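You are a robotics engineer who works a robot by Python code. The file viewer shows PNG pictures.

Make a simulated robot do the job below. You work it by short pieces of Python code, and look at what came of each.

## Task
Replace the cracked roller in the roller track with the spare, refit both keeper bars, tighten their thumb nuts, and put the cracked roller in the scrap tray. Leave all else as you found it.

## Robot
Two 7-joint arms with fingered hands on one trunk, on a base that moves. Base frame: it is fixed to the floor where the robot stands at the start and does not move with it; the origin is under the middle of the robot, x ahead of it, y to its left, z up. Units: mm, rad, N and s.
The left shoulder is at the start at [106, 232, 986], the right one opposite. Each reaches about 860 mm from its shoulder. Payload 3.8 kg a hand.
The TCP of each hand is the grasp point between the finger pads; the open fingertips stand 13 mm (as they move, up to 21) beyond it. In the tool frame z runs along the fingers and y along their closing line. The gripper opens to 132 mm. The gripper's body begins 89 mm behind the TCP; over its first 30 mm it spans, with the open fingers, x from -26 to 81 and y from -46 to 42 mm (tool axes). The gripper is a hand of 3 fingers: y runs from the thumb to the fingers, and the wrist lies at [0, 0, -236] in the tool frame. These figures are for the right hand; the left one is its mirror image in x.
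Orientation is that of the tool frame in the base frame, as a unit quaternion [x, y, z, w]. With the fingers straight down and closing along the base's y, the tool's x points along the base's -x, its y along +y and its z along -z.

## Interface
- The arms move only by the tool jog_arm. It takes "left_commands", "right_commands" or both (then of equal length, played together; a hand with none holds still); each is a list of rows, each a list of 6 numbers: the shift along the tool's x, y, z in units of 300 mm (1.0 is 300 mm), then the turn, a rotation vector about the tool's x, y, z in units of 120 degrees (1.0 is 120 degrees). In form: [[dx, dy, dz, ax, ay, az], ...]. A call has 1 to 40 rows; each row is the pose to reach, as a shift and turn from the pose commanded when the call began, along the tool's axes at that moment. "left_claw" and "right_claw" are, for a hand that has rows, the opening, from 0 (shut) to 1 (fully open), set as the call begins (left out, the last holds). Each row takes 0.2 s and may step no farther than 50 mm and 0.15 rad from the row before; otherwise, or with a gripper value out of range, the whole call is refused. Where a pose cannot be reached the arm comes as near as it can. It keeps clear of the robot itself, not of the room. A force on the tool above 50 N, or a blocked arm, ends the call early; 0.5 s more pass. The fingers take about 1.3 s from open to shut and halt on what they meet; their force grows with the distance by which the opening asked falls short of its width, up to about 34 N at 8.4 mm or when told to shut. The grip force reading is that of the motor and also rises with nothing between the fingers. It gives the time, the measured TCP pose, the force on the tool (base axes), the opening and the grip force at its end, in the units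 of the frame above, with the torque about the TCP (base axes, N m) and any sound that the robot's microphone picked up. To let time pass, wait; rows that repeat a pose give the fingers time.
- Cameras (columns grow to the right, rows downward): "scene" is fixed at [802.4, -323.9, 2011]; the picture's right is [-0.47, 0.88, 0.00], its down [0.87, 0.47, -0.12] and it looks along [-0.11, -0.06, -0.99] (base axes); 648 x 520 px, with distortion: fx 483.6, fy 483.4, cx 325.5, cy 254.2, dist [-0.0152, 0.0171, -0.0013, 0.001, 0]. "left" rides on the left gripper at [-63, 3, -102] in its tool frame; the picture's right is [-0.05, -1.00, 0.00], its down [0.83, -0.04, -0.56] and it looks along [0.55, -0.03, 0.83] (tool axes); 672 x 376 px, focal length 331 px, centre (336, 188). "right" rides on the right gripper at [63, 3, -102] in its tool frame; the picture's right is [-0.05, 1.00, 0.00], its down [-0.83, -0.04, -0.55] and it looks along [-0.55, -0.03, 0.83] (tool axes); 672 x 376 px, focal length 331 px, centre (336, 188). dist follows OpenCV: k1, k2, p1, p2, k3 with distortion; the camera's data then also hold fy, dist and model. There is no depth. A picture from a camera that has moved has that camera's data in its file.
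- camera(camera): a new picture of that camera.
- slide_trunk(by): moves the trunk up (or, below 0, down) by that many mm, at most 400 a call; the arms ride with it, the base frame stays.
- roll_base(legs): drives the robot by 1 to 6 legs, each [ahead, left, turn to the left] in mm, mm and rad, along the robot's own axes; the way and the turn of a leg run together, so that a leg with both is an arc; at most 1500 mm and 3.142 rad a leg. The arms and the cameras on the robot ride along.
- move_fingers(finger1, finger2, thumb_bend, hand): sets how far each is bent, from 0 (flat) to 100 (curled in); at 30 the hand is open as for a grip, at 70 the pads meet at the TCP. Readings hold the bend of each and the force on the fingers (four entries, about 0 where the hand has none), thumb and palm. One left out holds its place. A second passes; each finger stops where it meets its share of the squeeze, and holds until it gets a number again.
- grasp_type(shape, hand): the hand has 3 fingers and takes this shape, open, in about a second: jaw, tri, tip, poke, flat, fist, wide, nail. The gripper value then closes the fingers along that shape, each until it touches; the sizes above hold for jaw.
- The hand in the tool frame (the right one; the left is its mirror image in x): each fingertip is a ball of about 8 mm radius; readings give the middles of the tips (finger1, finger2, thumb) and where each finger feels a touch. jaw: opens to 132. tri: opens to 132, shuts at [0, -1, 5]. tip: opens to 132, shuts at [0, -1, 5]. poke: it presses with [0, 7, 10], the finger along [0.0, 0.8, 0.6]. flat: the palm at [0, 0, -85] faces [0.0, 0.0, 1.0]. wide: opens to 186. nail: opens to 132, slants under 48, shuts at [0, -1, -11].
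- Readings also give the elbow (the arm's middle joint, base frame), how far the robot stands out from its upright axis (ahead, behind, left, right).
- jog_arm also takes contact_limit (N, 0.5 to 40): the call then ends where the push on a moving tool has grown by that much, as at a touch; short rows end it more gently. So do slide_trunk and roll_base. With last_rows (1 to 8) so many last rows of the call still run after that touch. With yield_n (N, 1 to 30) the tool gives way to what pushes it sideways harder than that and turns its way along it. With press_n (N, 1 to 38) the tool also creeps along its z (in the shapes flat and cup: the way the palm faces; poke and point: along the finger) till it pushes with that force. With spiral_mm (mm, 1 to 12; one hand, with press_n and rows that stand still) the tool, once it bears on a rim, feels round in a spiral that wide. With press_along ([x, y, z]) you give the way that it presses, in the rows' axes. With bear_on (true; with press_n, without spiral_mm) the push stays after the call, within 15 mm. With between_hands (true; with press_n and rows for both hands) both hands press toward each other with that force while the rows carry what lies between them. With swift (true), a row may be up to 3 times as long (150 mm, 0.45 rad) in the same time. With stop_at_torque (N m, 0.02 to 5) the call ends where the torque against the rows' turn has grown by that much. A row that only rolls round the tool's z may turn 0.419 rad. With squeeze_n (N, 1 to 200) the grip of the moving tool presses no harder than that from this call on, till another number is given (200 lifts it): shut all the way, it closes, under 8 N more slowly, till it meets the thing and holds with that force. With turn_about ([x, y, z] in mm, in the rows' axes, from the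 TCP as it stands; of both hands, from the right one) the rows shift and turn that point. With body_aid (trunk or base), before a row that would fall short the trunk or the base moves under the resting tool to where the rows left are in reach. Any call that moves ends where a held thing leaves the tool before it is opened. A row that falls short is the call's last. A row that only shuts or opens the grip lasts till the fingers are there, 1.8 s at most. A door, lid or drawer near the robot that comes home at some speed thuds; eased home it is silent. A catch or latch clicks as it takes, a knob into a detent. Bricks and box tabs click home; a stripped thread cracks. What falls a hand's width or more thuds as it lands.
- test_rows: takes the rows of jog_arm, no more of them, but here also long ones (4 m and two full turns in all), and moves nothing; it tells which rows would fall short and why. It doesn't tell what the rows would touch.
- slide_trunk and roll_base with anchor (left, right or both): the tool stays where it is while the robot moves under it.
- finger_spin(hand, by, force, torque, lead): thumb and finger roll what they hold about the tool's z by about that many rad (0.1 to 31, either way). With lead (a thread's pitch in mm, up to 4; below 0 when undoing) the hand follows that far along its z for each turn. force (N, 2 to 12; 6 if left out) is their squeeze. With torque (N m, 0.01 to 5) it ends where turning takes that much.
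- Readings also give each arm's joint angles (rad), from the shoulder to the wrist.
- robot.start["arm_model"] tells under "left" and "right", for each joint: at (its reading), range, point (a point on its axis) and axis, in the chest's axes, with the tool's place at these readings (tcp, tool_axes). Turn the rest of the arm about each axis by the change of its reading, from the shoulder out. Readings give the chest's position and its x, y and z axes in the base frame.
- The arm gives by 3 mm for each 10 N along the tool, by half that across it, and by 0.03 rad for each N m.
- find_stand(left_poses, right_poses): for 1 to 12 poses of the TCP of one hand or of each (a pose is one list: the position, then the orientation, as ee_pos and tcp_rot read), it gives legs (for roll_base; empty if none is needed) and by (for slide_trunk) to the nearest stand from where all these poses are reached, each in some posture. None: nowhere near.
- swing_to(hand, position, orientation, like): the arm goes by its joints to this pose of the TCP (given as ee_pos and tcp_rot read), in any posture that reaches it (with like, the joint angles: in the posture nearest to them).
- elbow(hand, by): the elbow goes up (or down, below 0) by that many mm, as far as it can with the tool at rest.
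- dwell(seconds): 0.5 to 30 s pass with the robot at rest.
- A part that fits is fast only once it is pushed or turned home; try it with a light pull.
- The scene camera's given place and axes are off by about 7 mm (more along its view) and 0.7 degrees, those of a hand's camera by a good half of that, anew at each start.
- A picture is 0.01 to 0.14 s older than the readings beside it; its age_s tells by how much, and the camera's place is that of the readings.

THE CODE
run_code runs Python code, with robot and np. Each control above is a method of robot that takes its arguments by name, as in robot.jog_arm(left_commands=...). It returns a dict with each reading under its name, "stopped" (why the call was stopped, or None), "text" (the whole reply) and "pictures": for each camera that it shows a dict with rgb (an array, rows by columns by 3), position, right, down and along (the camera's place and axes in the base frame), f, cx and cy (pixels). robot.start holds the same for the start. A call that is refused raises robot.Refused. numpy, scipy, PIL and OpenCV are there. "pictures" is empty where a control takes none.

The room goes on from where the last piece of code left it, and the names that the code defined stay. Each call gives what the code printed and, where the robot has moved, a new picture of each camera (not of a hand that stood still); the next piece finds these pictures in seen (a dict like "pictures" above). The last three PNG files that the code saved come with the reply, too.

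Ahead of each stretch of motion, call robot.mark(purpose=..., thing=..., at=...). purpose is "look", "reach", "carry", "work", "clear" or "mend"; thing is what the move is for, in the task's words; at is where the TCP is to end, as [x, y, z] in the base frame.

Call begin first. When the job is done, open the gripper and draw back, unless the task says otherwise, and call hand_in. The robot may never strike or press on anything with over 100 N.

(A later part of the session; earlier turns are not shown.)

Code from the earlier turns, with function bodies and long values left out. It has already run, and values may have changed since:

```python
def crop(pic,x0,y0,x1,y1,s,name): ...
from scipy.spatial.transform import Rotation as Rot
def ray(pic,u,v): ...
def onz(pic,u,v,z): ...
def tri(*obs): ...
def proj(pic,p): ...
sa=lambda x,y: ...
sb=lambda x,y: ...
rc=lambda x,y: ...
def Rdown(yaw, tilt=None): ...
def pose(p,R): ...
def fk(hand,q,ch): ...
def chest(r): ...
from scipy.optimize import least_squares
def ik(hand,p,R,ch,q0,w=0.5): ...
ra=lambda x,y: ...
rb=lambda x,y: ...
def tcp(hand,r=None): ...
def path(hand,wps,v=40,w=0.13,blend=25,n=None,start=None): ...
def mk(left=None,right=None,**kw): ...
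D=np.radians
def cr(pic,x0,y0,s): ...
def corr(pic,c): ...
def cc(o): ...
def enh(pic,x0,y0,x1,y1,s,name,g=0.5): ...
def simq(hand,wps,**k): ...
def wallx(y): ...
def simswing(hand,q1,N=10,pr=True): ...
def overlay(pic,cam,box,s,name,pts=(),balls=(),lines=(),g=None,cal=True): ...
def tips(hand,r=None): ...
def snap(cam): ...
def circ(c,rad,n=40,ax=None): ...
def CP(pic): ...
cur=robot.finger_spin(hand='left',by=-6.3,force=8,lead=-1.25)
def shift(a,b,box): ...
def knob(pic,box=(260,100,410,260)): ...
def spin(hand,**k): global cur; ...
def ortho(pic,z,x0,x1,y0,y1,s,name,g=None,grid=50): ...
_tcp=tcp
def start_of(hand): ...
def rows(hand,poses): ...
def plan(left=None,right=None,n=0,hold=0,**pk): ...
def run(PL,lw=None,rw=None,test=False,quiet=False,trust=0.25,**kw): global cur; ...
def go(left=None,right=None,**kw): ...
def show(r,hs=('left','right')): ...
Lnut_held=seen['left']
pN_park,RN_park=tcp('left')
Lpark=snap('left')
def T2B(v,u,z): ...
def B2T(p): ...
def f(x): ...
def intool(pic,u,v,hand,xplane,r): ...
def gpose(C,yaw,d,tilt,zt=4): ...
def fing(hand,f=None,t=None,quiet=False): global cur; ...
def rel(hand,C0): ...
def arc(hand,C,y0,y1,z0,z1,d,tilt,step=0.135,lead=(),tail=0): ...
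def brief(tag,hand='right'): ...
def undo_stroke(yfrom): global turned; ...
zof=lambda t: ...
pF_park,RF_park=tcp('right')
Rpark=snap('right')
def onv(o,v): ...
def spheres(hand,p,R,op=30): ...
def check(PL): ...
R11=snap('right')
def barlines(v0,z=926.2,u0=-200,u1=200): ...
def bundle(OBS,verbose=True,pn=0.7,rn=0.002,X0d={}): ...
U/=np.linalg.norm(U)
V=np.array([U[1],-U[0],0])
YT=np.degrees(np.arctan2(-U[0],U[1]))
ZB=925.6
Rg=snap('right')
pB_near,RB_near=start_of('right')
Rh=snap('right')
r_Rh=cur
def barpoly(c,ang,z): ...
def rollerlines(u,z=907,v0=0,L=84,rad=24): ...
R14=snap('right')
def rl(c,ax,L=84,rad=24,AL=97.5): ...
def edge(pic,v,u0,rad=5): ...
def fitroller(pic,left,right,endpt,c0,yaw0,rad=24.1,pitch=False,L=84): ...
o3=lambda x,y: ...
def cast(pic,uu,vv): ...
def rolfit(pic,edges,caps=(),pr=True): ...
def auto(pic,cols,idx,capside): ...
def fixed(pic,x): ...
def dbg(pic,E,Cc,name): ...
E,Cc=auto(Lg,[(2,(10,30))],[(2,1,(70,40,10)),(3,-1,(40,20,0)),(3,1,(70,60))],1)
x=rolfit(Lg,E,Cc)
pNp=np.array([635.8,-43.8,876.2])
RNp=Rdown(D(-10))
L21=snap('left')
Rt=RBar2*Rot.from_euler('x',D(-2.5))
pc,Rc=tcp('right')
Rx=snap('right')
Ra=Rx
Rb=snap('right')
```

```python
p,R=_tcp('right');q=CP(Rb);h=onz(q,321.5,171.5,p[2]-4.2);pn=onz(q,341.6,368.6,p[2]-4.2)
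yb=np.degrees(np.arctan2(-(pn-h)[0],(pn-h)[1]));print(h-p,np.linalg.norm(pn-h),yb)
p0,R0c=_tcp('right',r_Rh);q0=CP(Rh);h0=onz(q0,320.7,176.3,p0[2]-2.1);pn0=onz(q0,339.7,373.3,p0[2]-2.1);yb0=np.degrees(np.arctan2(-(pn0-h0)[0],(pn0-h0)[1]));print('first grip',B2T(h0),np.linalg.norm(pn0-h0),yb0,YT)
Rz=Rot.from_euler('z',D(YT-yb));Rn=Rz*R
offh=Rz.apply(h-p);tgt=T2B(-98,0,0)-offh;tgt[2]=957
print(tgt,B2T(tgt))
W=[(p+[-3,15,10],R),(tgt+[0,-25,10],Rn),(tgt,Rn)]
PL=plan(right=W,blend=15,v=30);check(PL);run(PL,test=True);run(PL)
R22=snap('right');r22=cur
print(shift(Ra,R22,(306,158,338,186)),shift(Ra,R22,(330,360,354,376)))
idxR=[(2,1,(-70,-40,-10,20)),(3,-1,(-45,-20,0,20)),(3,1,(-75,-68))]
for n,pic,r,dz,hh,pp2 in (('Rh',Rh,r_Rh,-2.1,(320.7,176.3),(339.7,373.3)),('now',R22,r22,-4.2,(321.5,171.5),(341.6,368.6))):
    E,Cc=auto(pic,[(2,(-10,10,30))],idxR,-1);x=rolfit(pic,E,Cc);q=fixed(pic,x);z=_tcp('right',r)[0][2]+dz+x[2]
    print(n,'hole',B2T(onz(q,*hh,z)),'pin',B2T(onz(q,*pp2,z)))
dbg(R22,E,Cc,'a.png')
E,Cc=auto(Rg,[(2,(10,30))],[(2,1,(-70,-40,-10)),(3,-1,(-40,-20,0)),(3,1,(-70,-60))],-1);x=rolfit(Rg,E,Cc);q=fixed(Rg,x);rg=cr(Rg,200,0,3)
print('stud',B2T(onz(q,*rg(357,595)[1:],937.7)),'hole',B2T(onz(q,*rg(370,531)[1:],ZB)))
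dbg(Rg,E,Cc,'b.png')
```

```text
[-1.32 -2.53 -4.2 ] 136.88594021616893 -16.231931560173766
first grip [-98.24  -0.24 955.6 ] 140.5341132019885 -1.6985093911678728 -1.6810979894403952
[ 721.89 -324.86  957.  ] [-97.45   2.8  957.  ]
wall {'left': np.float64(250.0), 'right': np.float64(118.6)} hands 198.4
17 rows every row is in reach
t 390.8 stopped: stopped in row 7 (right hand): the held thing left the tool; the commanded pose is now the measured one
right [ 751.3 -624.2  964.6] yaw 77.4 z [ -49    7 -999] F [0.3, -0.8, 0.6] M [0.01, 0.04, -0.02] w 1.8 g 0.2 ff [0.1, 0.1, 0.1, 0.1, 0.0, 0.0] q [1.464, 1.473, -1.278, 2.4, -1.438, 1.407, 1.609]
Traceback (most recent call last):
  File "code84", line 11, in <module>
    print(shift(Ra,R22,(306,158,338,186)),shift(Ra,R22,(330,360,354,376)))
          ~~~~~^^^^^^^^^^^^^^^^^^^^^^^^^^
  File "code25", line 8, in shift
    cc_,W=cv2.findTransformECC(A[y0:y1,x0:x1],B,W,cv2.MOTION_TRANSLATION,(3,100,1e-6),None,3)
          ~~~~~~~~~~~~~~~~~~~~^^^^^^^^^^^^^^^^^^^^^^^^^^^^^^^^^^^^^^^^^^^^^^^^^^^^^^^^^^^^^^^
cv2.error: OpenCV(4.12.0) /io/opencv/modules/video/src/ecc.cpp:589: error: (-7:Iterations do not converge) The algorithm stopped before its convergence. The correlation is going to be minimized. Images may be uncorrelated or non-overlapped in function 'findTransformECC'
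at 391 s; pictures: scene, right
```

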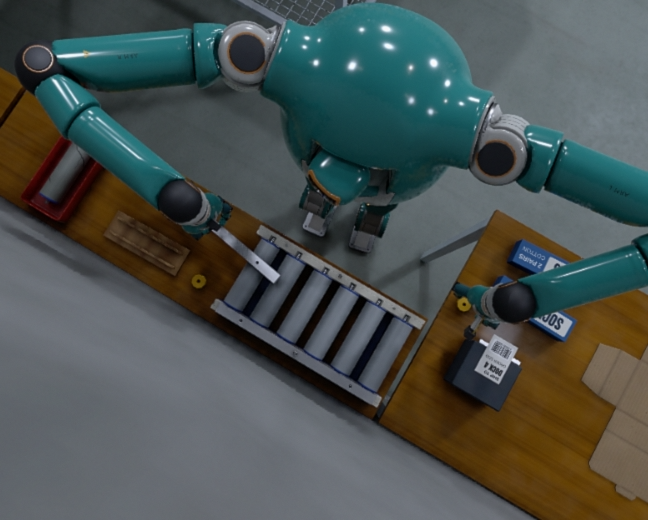

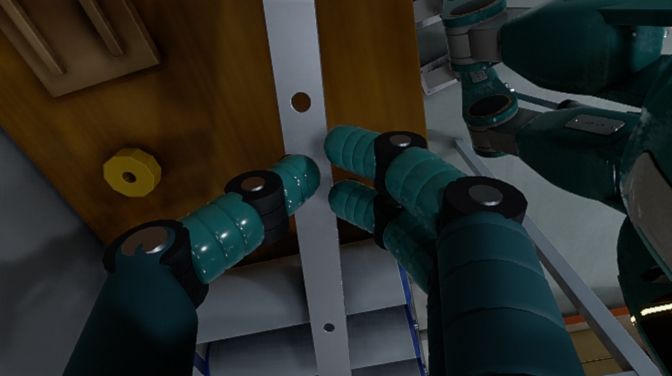

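```python
print(cur['text'][-600:])
R23=snap('right');S23=snap('scene');r23=cur
print('still?',shift(R22,R23,(285,85,320,120)))
enh(S23,90,130,320,330,5,'a.png',g=0.8)
enh(R23,200,0,480,376,3,'b.png',g=0.7)
```

```text
ips: [[11.6, 8.2, 5.3], [-11.8, 8.3, 5.1], [-0.5, -10.4, 3.3]]
right_joint angles: [1.464, 1.473, -1.278, 2.4, -1.438, 1.407, 1.609]
right_elbow: [683.8, -910.5, 1246.9]
right joints allow a turn about the tool's z of: [1.396, -4.538]
trunk travel left (down, up): [-478.0, 3.0]
robot x, y, heading: [422.7, -426.1, 0.146]
stands out: [355.0, 280.0, 625.0, 582.0]
chest position: [407.9, -431.3, 1180.0]
chest axes: [[0.9801, 0.1436, -0.1372], [-0.1449, 0.9895, 0.0006], [0.1358, 0.0193, 0.9905]]
stopped in row 7 (right hand): the held thing left the tool; the commanded pose is now the measured one
still? (array([-0.  ,  0.01]), 1.0)
at 391 s; pictures: a.png, b.png
```

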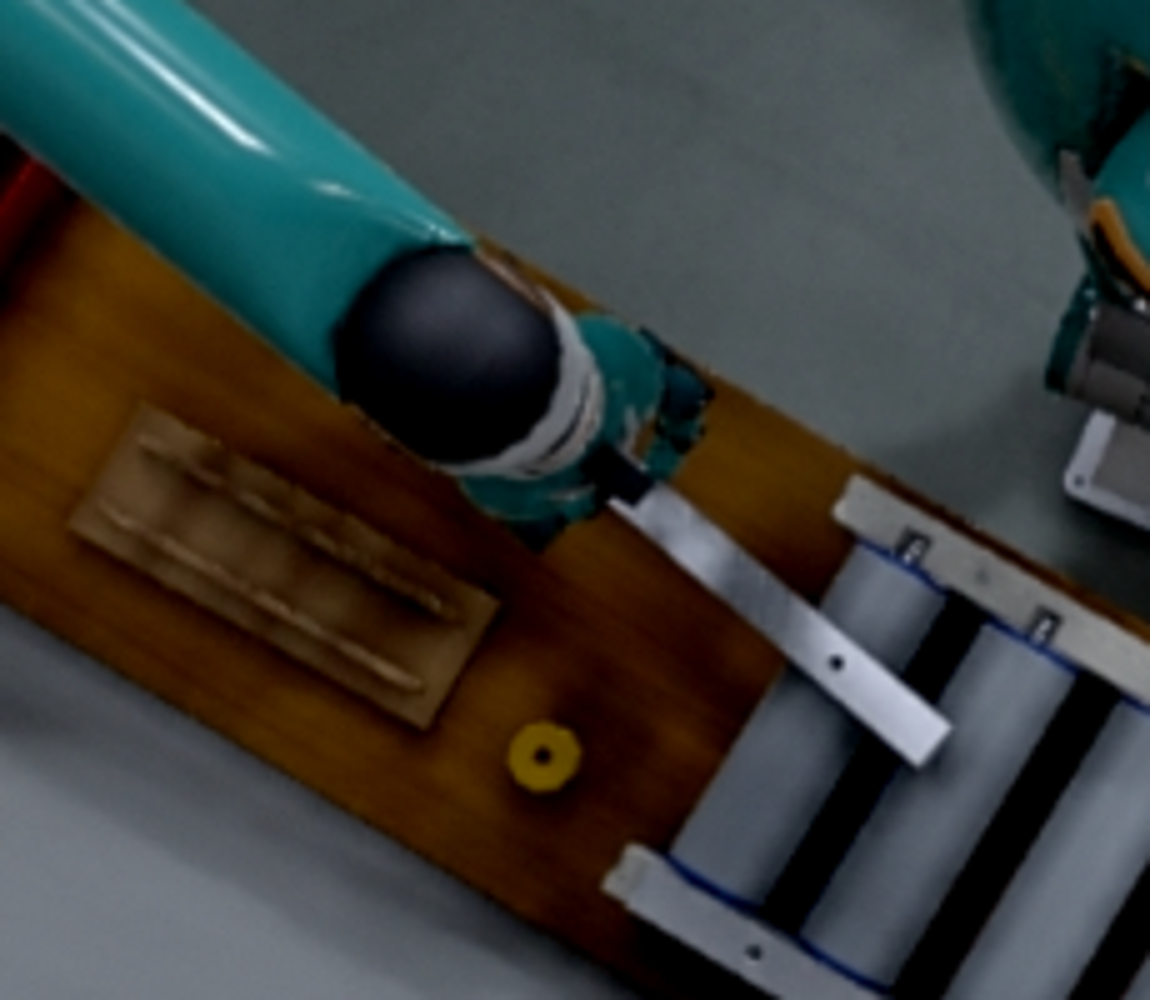

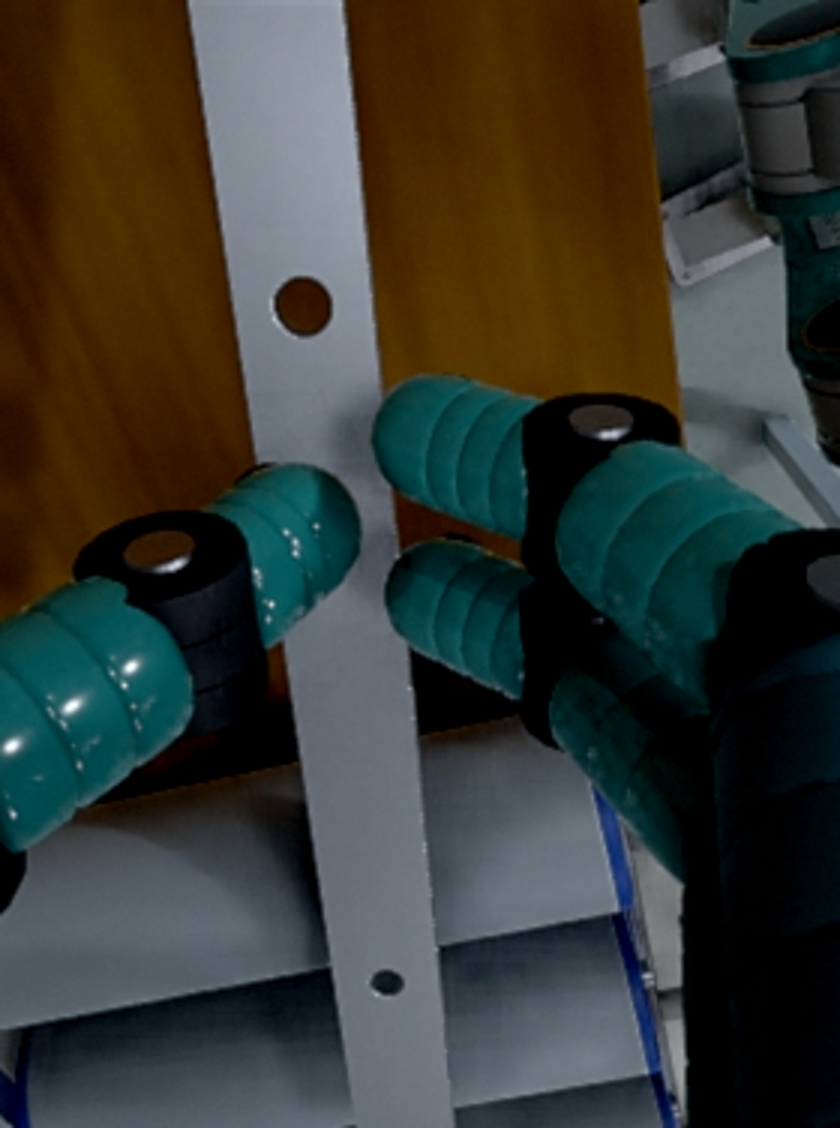

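```python
r23c=cr(R23,200,0,3);s23=cr(S23,90,130,5)
def baraxes(yaw,pitch):
    a=np.array([-np.sin(yaw)*np.cos(pitch),np.cos(yaw)*np.cos(pitch),np.sin(pitch)]);b=np.array([np.cos(yaw),np.sin(yaw),0]);return a,b,np.cross(b,a)
qR=CP(R23);qS=CP(S23)
EL=[(v,edge(R23,v,u,4)) for v,u in ((5,263),(60,270.5),(120,279),(240,297.5),(300,307),(360,316))]
ER=[(v,edge(R23,v,u,4)) for v,u in ((5,314.5),(60,320),(110,325),(240,337),(300,343.5),(360,349.5))]
def f(x,use=1):
    c=x[:3];a,b,n=baraxes(x[3],x[4]);w=x[5];res=[]
    res+=list((proj(qR,c)-r23c(303,306)[1:])/0.5)+list((proj(qR,c+140*a)-r23c(387,982)[1:])/0.5)
    for p_,o in ((c+140*a,s23(836,663)),(c+200*a-11*b,s23(951,728)),(c+200*a+11*b,s23(919,767))): res+=list((proj(qS,p_)-o[1:])/0.7)
    for E_,sg in ((EL,1),(ER,-1)):
        p1,p2=proj(qR,c-40*a+sg*w*b),proj(qR,c+150*a+sg*w*b)
        for v,u in E_: res.append((p1[0]+(p2[0]-p1[0])*(v-p1[1])/(p2[1]-p1[1])-u)/0.7)
    res.append((w-11)/0.15)
    res.append(use*((c-200*a-9.5*n)[2]-861.5)/1.5)
    ax=T2B(B2T(c+140*a)[0],-175,906.3);res.append(use*((c-ax)@n-24.1-9.5)/1.0)
    return np.array(res)
for use in (0,1):
    s=least_squares(f,[755,-635,915,D(-13),D(13),11],args=(use,),x_scale=[1,1,1,.01,.01,1]);x=s.x;a,b,n=baraxes(x[3],x[4])
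    print(x[:3],B2T(x[:3]),np.degrees(x[3:5]),x[5],'low end',(x[:3]-200*a-9.5*n),'res',np.abs(s.fun).max())
BX=x
```

```text
[ 758.06 -637.43  912.59] [ -52.12 -308.57  912.59] [-11.26  11.85] 11.086337631941504 low end [ 720.21 -827.48  862.21] res 1.1877976183517702
[ 758.12 -637.32  912.26] [ -52.06 -308.46  912.26] [-11.25  11.96] 11.099950242203631 low end [ 720.32 -827.28  861.52] res 1.1885995548535837
at 391 s; pictures: none, as the robot has not moved
```

```python
a,b,n=baraxes(BX[3],BX[4]);zt=-n;yt=-b;Rb_=Rot.from_matrix(np.c_[np.cross(yt,zt),yt,zt])*Rot.from_euler('x',D(-2.0))
pgb=BX[:3]+0.3*n+1.2*b
robot.mark(purpose='mend',thing='near keeper bar',at=pgb.tolist())
PL=plan(right=[(pgb+32*n,Rb_)],v=12,n=4);run(PL,test=True);run(PL,rw=42)
go(right=[(pgb,Rb_)],v=5,contact_limit=2.5)
print([np.round([(t-BX[:3])@k for k in (a,b,n)],1) for t in tips('right')])
Rx=snap('right');overlay(Rx,'r',(200,0,480,376),3,'a.png',g=0.6,balls=[(t,7.5) for t in tips('right')],pts=[BX[:3],BX[:3]+140*a])
```

```text
5 rows every row is in reach
t 392.2 stopped: None
right [ 756.6 -644.   945.4] yaw 79.1 z [   7  204 -979] F [-0.6, -0.6, 0.0] M [-0.02, -0.01, -0.01] w 41.5 g 0.1 ff [0.1, 0.0, 0.1, 0.0, 0.0, 0.0] q [1.3, 1.698, -1.276, 2.423, -1.463, 1.103, 1.344]
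t 394.3 stopped: None
right [ 759.3 -636.5  912.5] yaw 79.2 z [   2  213 -977] F [-0.3, 0.6, 0.2] M [-0.01, 0.04, -0.02] w 41.5 g 0.0 ff [0.0, 0.0, 0.0, 0.0, 0.0, 0.0] q [1.236, 1.628, -1.311, 2.402, -1.571, 1.056, 1.388]
[array([-11. , -28.2,  -4.1]), array([ 12.3, -28.6,  -3.9]), array([ 1.2, 30.5, -4.9])]
at 394 s; pictures: scene, right, a.png
```

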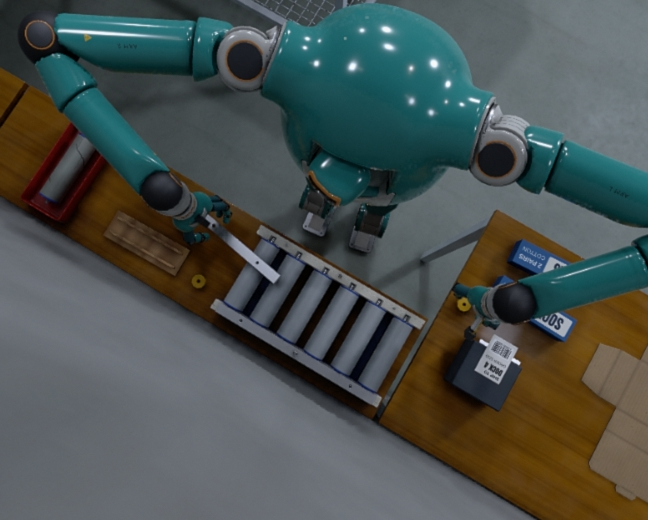

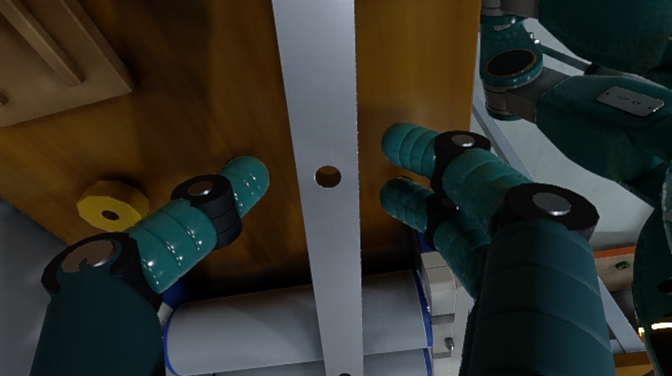

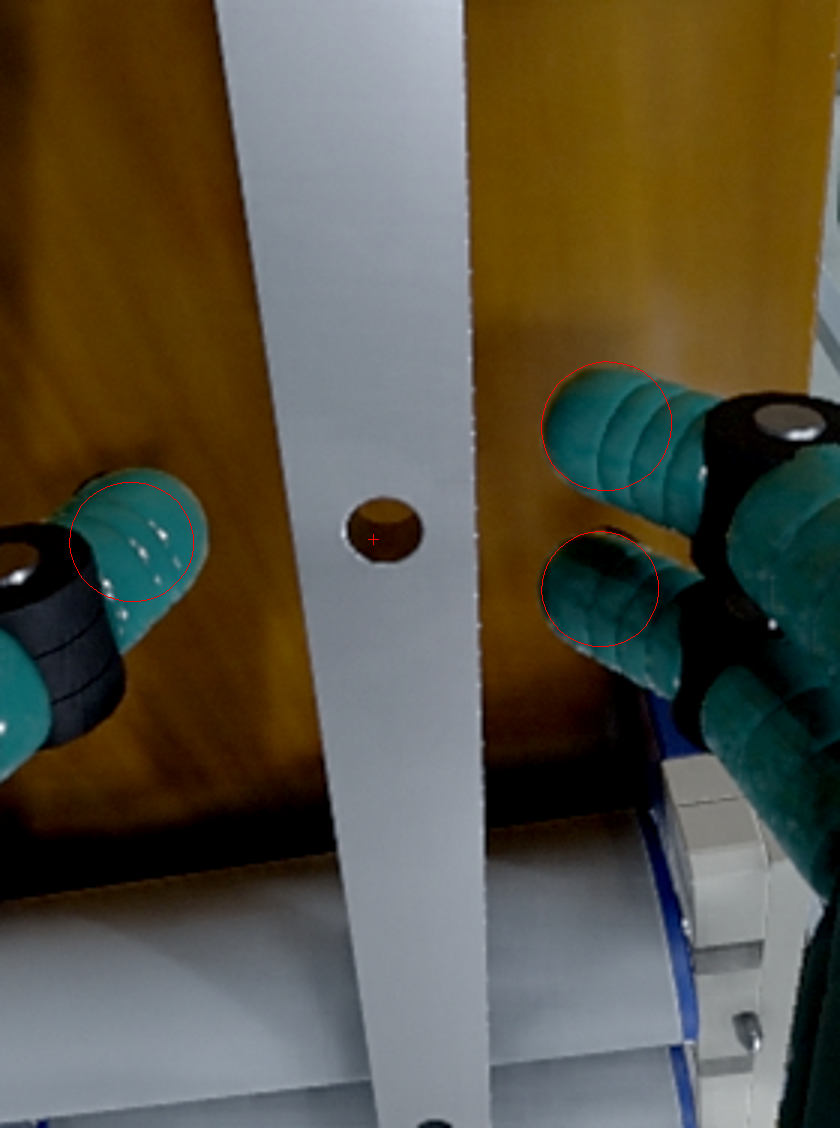

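```python
pc,Rc=start_of('right');pc=pc-1.0*n-1.3*b
run({'right':[(pc,Rc)]*7},rw=0,squeeze_n=20);print(cur['right_fingertips'],cur.get('right_touch'))
Rc0=snap('right')
if cur['right_gripper_force']>12:
    go(right=[(pc+[0,0,15],Rc)],v=5,hold=3);print(cur['right_fingertips'],cur.get('right_touch'))
    Rc1=snap('right');r_c1=cur;overlay(Rc1,'r',(200,0,480,376),3,'a.png',g=0.6)
    print(shift(Rc0,Rc1,(306,160,342,192)))
```

```text
t 396.0 stopped: None
right [ 758.1 -635.8  910.8] yaw 79.2 z [   2  213 -977] F [0.09, 0.04, 0.09] M [-0.02, 0.01, 0.04] w 18.7 g 20.6 ff [8.9, 9.5, 0.0, 0.0, 18.5, 0.0] q [1.232, 1.627, -1.312, 2.407, -1.58, 1.052, 1.393]
[[12.6, 17.2, 5.7], [-11.6, 17.2, 4.8], [0.1, -16.5, 2.5]] [[12.2, 12.0, 4.7], [-11.7, 11.3, 4.6], [0.1, -9.9, 4.1]]
t 397.9 stopped: None
right [ 757.8 -635.8  928.7] yaw 79.2 z [   2  213 -977] F [0.3, 0.21, -2.32] M [0.01, 0.0, 0.02] w 17.7 g 20.3 ff [9.1, 9.4, 0.0, 0.0, 18.3, 0.0] q [1.258, 1.651, -1.285, 2.414, -1.524, 1.08, 1.379]
[[12.6, 17.2, 5.7], [-11.6, 17.2, 4.8], [0.3, -16.0, 3.8]] [[12.1, 12.4, 5.5], [-12.1, 11.8, 4.2], [0.2, -10.2, 4.1]]
(array([-0.51, -0.56]), 0.996)
at 398 s; pictures: scene, right, a.png
```

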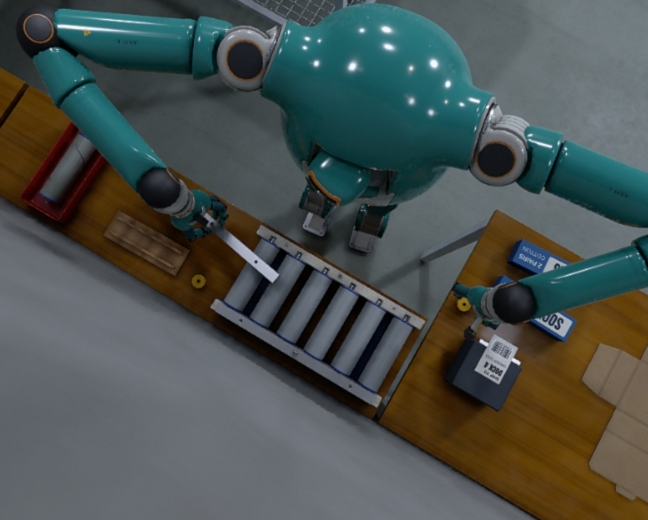

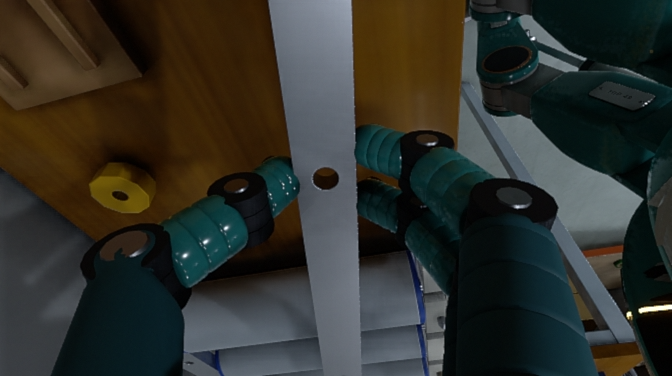

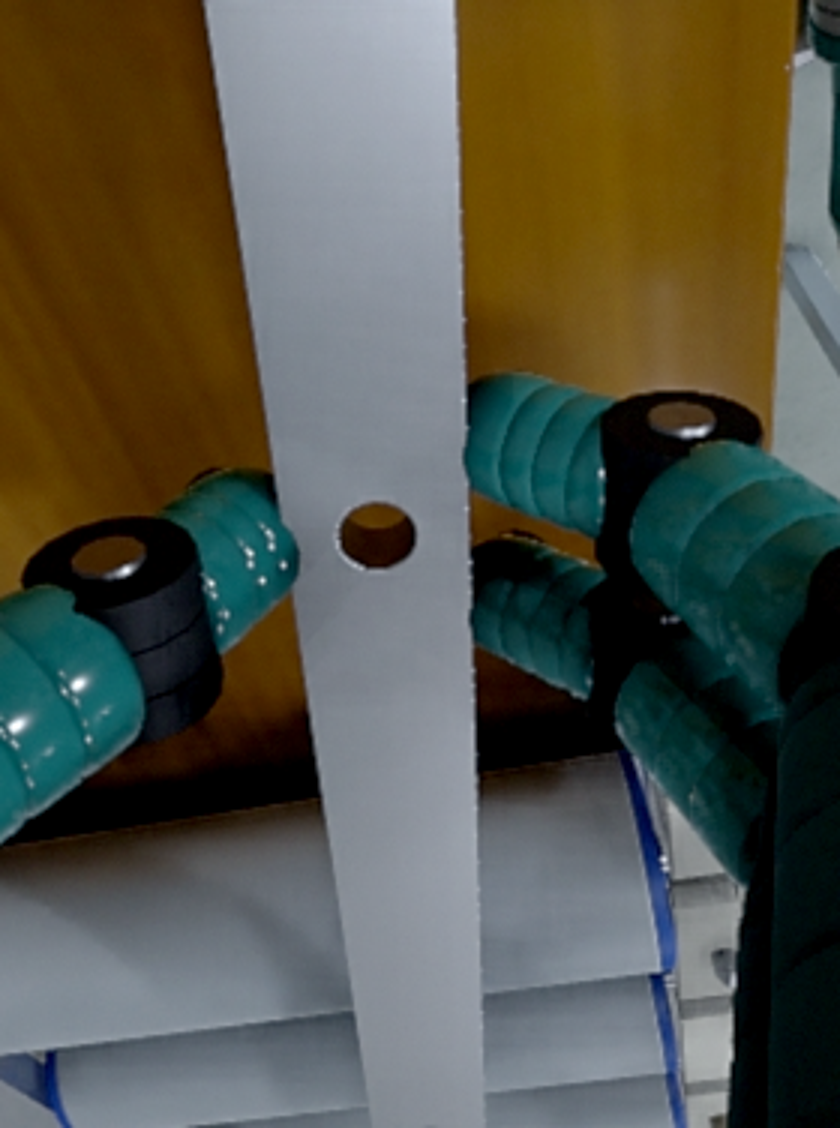

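```python
def fitbar(pic,hole_uv,c0,yaw0,pitch0,seedsL,seedsR,pw=1/0.005):
    q=CP(pic);EL=[(v,edge(pic,v,u,4)) for v,u in seedsL];ER=[(v,edge(pic,v,u,4)) for v,u in seedsR]
    def f(x):
        c=x[:3];a,b,n=baraxes(x[3],x[4]);res=list((proj(q,c)-hole_uv)/0.3)
        for E_,sg in ((EL,1),(ER,-1)):
            p1,p2=proj(q,c-40*a+sg*11.05*b),proj(q,c+150*a+sg*11.05*b)
            for v,u in E_: res.append((p1[0]+(p2[0]-p1[0])*(v-p1[1])/(p2[1]-p1[1])-u)/0.4)
        res.append((x[4]-pitch0)*pw);return np.array(res)
    s=least_squares(f,np.r_[c0,yaw0,pitch0],x_scale=[1,1,1,.01,.01],loss='soft_l1');return s.x,np.abs(s.fun).max()
sl=lambda x0,x1:[(v,200+(x0+(x1-x0)*v/376)/3-.5) for v in (5,50,100,250,300,370)]
p,R=_tcp('right')
x,e=fitbar(Rc1,(325.3,178.2),p,BX[3],BX[4],sl(205,370),sl(456,486));print(R.inv().apply(x[:3]-p),np.degrees(x[3:]),e)
x0,e=fitbar(Rh,(320.7,176.3),_tcp('right',r_Rh)[0],D(YT),0,sl(188,366),sl(436,478));p0,R0c=_tcp('right',r_Rh);print('first',R0c.inv().apply(x0[:3]-p0),B2T(x0[:3]),np.degrees(x0[3:]),e)
a1,b1,n1=baraxes(x[3],x[4]);a2,b2,n2=baraxes(D(YT),0)
Rd=Rot.from_matrix(np.c_[b2,a2,n2]@np.c_[b1,a1,n1].T);Rn=Rd*R;offh=Rd.apply(x[:3]-p)
tgt=T2B(-98,0,953.5)-offh;print(B2T(tgt),Rn.apply([0,0,1])*1000)
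Rlev=Rot.from_euler('z',x[3]-D(YT))*Rn
W=[(np.array([p[0],p[1]+5,966]),Rlev),(tgt+[0,-25,12],Rn),(tgt,Rn)]
PL=plan(right=W,blend=15,v=28,w=0.07);check(PL);run(PL,test=True)
robot.mark(purpose='carry',thing='near keeper bar',at=(tgt-[0,0,28]).tolist())
run(PL)
R24=snap('right');r24=cur
if not cur['stopped']:
    print(shift(Rc1,R24,(308,162,342,194)))
    x,e=fitbar(R24,(325.3,178.2),_tcp('right')[0],D(YT),0,sl(205,370),sl(456,486));print(B2T(x[:3]),np.degrees(x[3:]),e)
    idxR=[(2,1,(-70,-40,-10,20)),(3,-1,(-45,-20,0,20)),(3,1,(-75,-68))]
    E,Cc=auto(R24,[(2,(-10,10,30))],idxR,-1);xo=rolfit(R24,E,Cc);dbg(R24,E,Cc,'a.png')
    E,Cc=auto(Rh,[(2,(-10,10,30))],idxR,-1);xo=rolfit(Rh,E,Cc)
    E,Cc=auto(Rg,[(2,(10,30))],[(2,1,(-70,-40,-10)),(3,-1,(-40,-20,0)),(3,1,(-70,-60))],-1);xg=rolfit(Rg,E,Cc);q=fixed(Rg,xg);rg=cr(Rg,200,0,3)
    print('stud',B2T(onz(q,*rg(357,595)[1:],937.7)),'hole',B2T(onz(q,*rg(370,531)[1:],ZB)));dbg(Rg,E,Cc,'b.png')
```

```text
[ 1.75  0.24 -0.98] [-11.41  12.03] 0.8240929145827636
first [3.17 0.6  0.36] [-98.4   -1.32 957.35] [-1.64  0.05] 0.6972324183799117
[-97.8    1.75 952.51] [ -39.97    2.32 -999.2 ]
wall {'left': np.float64(251.3), 'right': np.float64(130.0)} hands 198.7
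17 rows every row is in reach
t 401.7 stopped: None
right [ 721.6 -325.4  951. ] yaw 88.5 z [ -37    0 -999] F [-0.1, -0.2, -2.5] M [-0.03, 0.0, 0.01] w 17.6 g 19.8 ff [8.7, 8.8, 0.0, 0.0, 17.6, 0.0] q [1.712, 0.45, -1.335, 1.885, -1.518, 1.491, 1.948]
(array([-1.94, -0.05]), 0.977)
[-98.09   0.39 952.19] [-1.37  0.5 ] 6.126597608487525
offset [ 0.41  1.53 -0.79] yaw -0.27 res 0.78
offset [ 0.33  2.02 -1.88] yaw -0.07 res 0.59
offset [ 0.    1.81 -0.59] yaw -0.32 res 0.34
stud [-97.93   1.03 937.7 ] hole [-98.98   0.17 925.6 ]
at 402 s; pictures: scene, right, a.png, b.png
```

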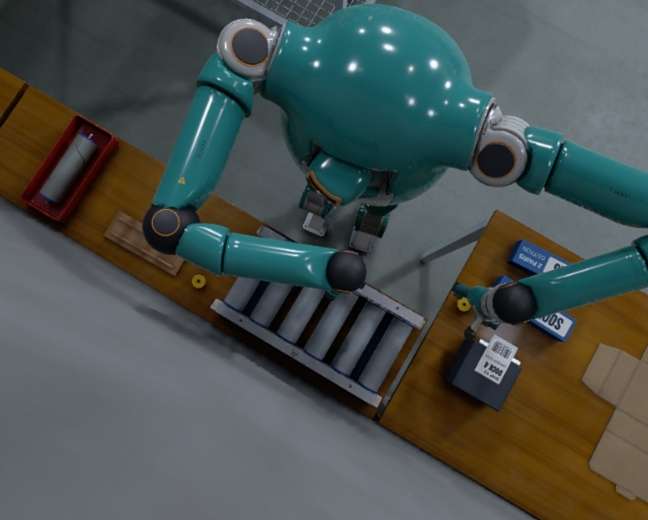

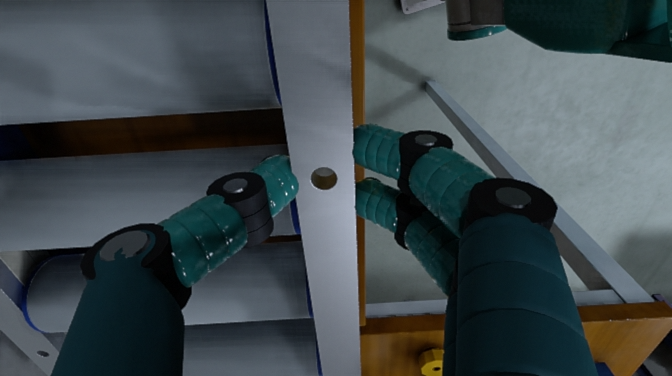

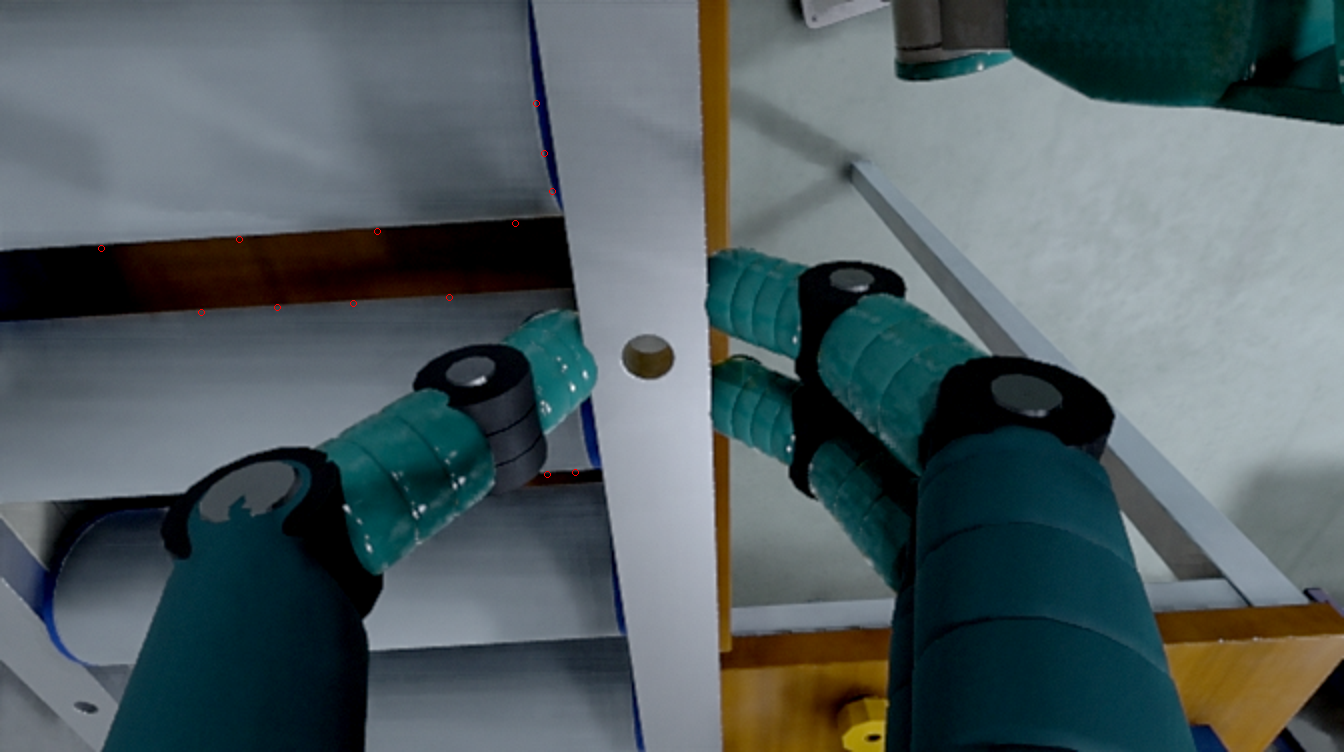

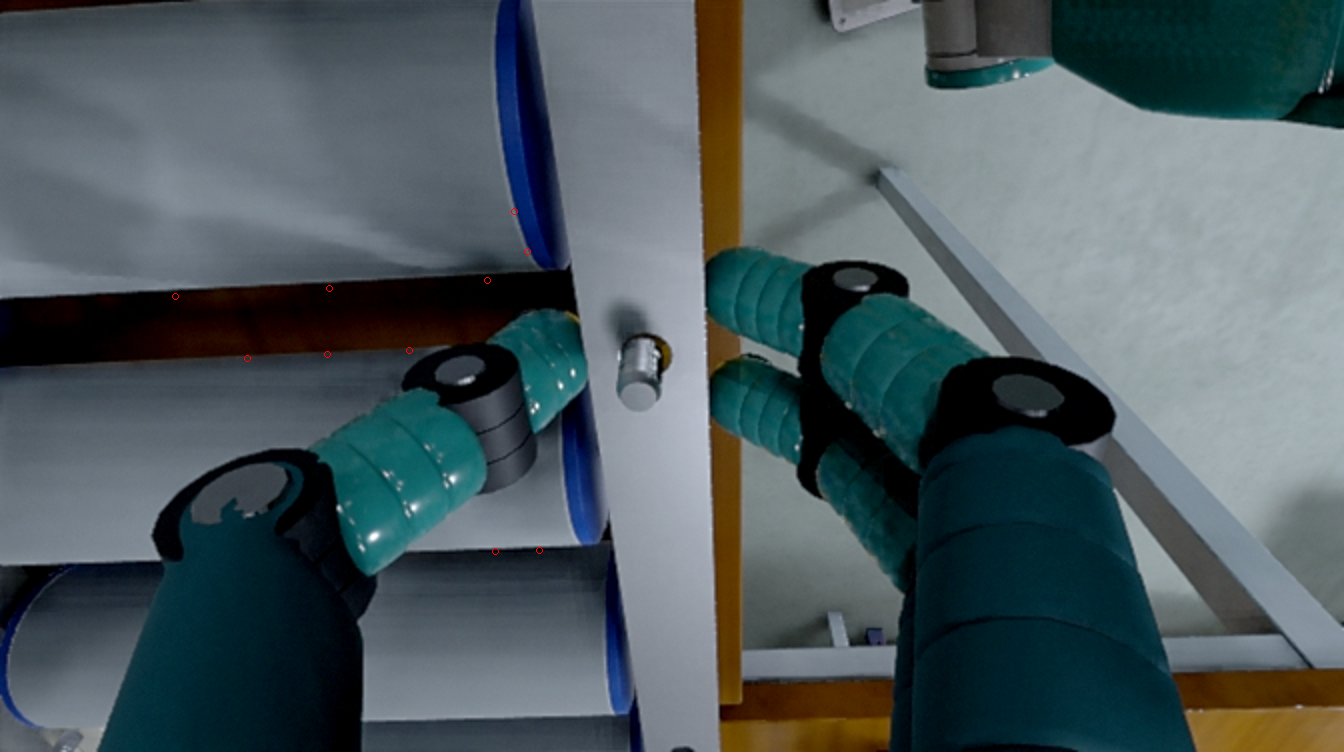

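```python
x,e=fitbar(R24,(323.4,178.2),_tcp('right')[0],D(YT),0,sl(200,364),sl(450,482));hT=B2T(x[:3])+[0.41,1.53,-0.8];print(hT,np.degrees(x[3:]),e)
cor=np.array([-97.93,0.8])-hT[:2];print(cor)
pc,Rc=start_of('right');t1=pc+cor[0]*V+cor[1]*U
go(right=[(t1,Rc),(t1+[0,0,-(hT[2]-ZB)-4],Rc)],v=3,blend=0.5,contact_limit=6)
print(B2T(_tcp('right')[0]))
R25=snap('right');r25=cur
overlay(R25,'r',(200,0,480,376),3,'a.png',g=0.6)
```

```text
[-97.66   1.91 951.39] [-1.38  0.51] 1.7784607471357912
[-0.27 -1.11]
t 404.4 stopped: None
right [ 721.7 -326.1  924.3] yaw 88.5 z [ -32    2 -999] F [-0.9, -0.8, 3.6] M [-0.04, -0.05, 0.0] w 17.6 g 20.3 ff [9.4, 9.1, 0.1, 0.0, 18.4, 0.0] q [1.674, 0.44, -1.388, 1.881, -1.571, 1.443, 1.946]
[-97.59   1.56 924.3 ]
at 404 s; pictures: scene, right, a.png
```

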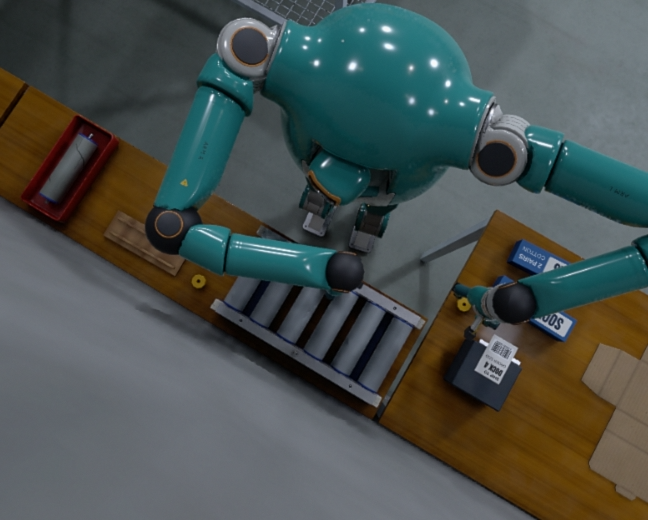

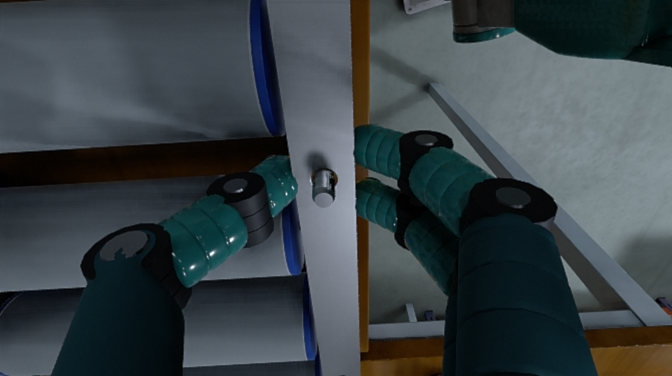

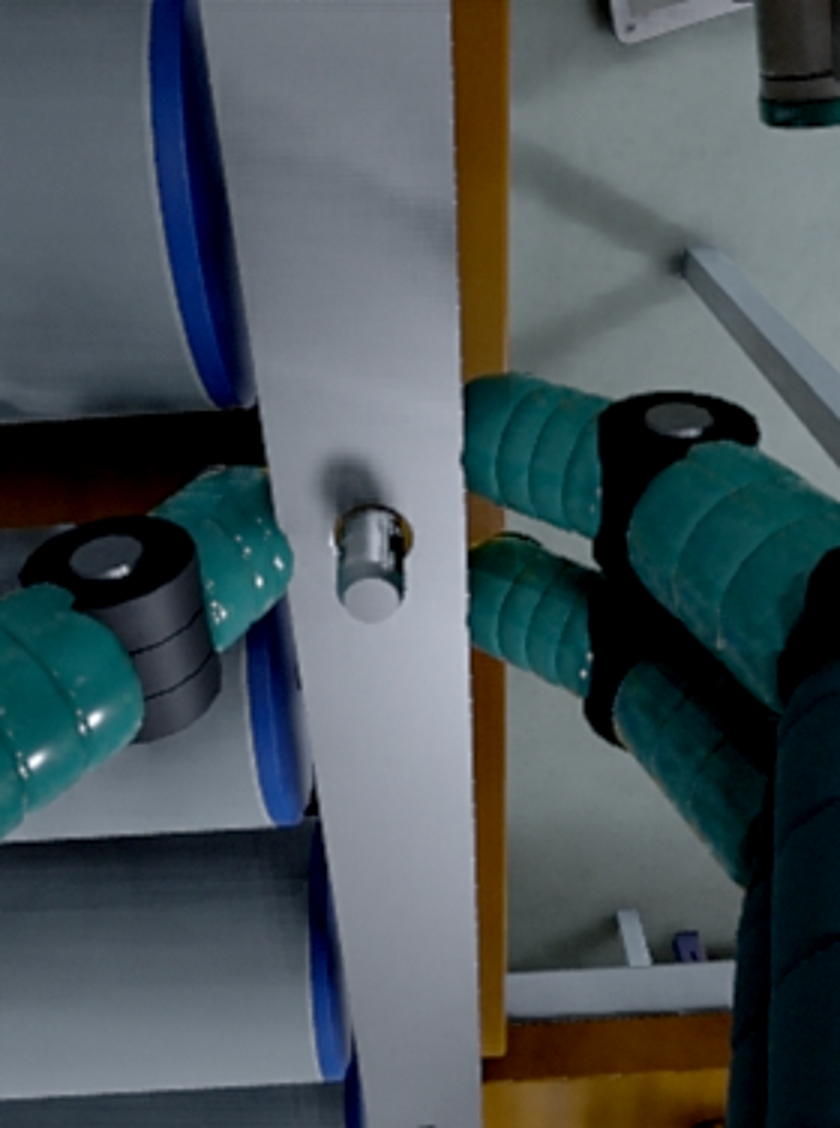

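```python
p,R=tcp('right')
robot.mark(purpose='clear',thing='near keeper bar',at=(p+[0,0,52]).tolist())
run({'right':[(p,R)]*2+[(p+[0,0,z],R) for z in (5,18,38,52)]},rw=40)
R26=snap('right');r26=cur
overlay(R26,'r',(200,40,480,376),3,'a.png',g=0.6,lines=barlines(-98,ZB));overlay(R11,'r',(200,40,480,376),3,'b.png',g=0.6,lines=barlines(-98,ZB))
print('near nut by left cam',onz(CP(L21),331.5,125.5,877.5),onz(CP(Lpark),330,124,877.5),pN_park)
print('far nut',onz(CP(R14),321.2,277,878.5),onz(CP(Rpark),304,119.5,878.5),onz(CP(R23),128.5,177,878.5),pF_park)
```

```text
t 406.1 stopped: None
right [ 722.8 -325.   973.8] yaw 88.5 z [  -28     6 -1000] F [0.9, 0.2, 0.6] M [0.02, -0.01, 0.0] w 39.9 g 0.3 ff [0.0, 0.0, 0.0, 0.0, 0.0, 0.0] q [1.747, 0.469, -1.309, 1.892, -1.475, 1.504, 1.946]
near nut by left cam [635.7  -43.45 877.5 ] [635.92 -44.28 877.5 ] [635.9 -43.7 875.9]
far nut [ 886.59 -613.09  878.5 ] [ 885.5 -611.4  878.5] [ 887.67 -611.48  878.5 ] [ 869.7 -621.4  873.3]
at 406 s; pictures: scene, right, a.png, b.png
```

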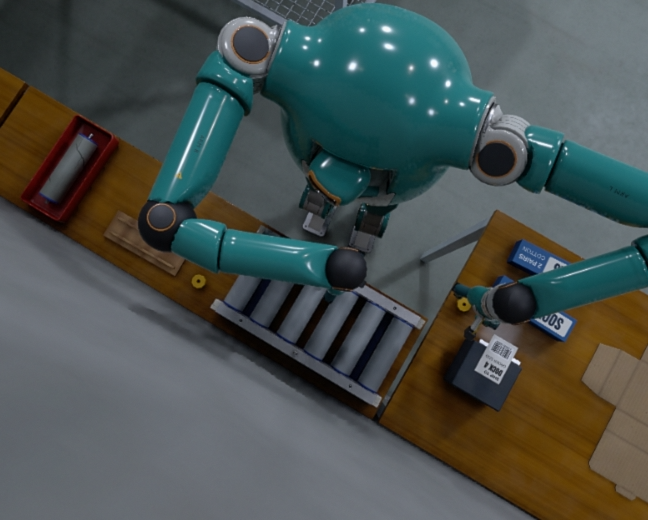

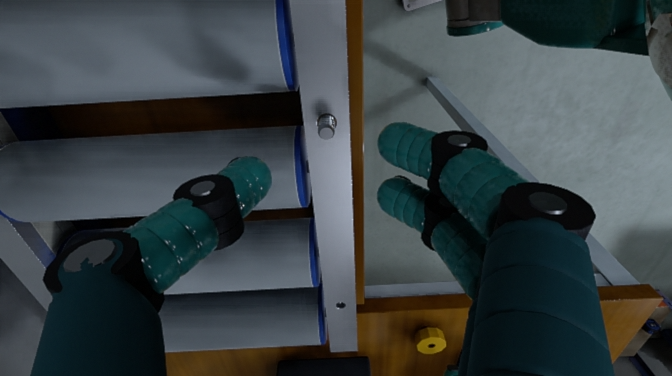

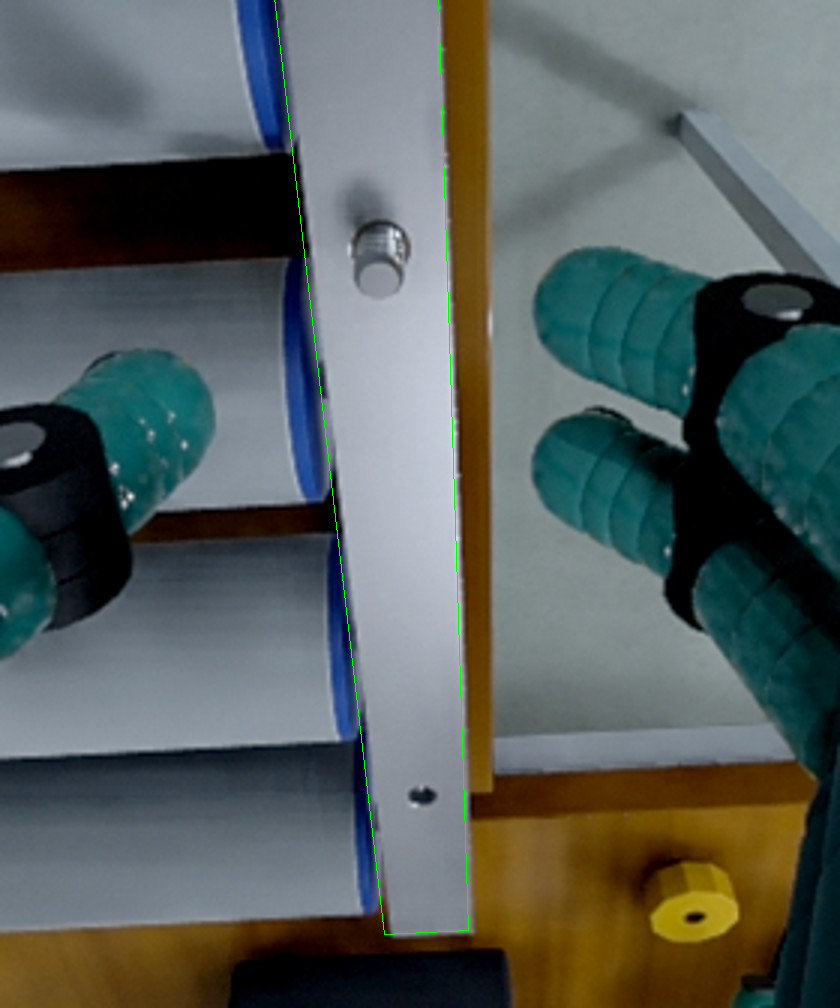

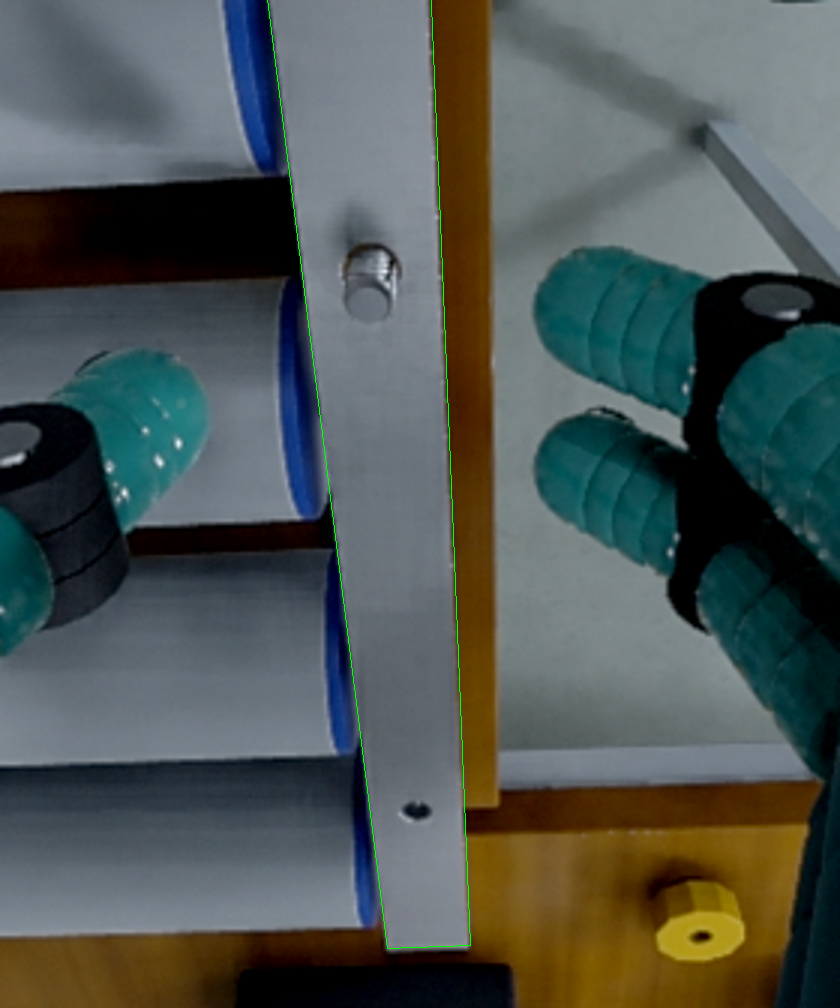

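```python
WR=[(T2B(-40,-150,990),Rdown(D(100))),(pF_park+[0,10,95],RF_park),(pF_park+[0,0,50],RF_park)]
WL=[(pNp+[0,0,14],RNp)]
PL=plan(left=WL,right=WR,blend=30);check(PL);run(PL,test=True)
robot.mark(purpose='reach',thing='thumb nuts',at=pNp.tolist())
run(PL)
go(left=[(pNp+[0,0,0.3],RNp)],v=4,contact_limit=3)
run({'left':[start_of('left')]*6},lw=0,squeeze_n=15);print(cur['left_fingertips'])
L27=snap('left');r27=cur;R27=snap('right')
overlay(L27,'l',(190,90,480,270),4.5,'a.png',g=0.6);overlay(Lnut_held,'l',(190,90,480,270),4.5,'b.png',g=0.6)
```

```text
wall {'left': np.float64(251.9), 'right': np.float64(31.8)} hands 218.1
12 rows every row is in reach
t 408.8 stopped: None
left [636.8 -44.3 890.5] yaw -10.2 z [    2    -2 -1000] F [-0.1, -0.1, -0.2] M [-0.02, 0.01, 0.0] w 45.8 g 0.0 ff [0.0, 0.1, 0.0, 0.0, 0.1, 0.1] q [0.878, 1.778, -1.065, 2.424, -1.681, 1.169, -0.953]
right [ 868.9 -623.5  924.6] yaw 119.8 z [  97   52 -994] F [0.5, 0.1, -0.1] M [0.0, 0.02, 0.01] w 40.0 g 0.1 ff [0.1, 0.1, 0.1, 0.0, 0.1, 0.0] q [1.349, 1.356, -1.272, 2.086, -1.644, 1.304, 0.672]
t 410.4 stopped: None
left [636.2 -43.8 877.1] yaw -10.2 z [    2    -2 -1000] F [0.0, 1.0, 0.7] M [0.02, 0.01, -0.03] w 45.8 g 0.0 ff [0.0, 0.0, 0.0, 0.0, 0.1, 0.0] q [0.85, 1.752, -1.082, 2.414, -1.73, 1.154, -0.941]
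t 412.8 stopped: None
left [636.3 -43.8 877.2] yaw -10.2 z [    2    -2 -1000] F [0.13, 0.03, 0.02] M [0.01, -0.01, -0.03] w 24.6 g 15.4 ff [7.0, 6.5, 0.1, 0.0, 12.7, 0.0] q [0.85, 1.754, -1.082, 2.414, -1.73, 1.152, -0.941]
[[-12.4, 18.8, 4.9], [12.3, 20.0, 4.2], [0.1, -20.9, 3.5]]
at 413 s; pictures: scene, right, left, a.png, b.png
```

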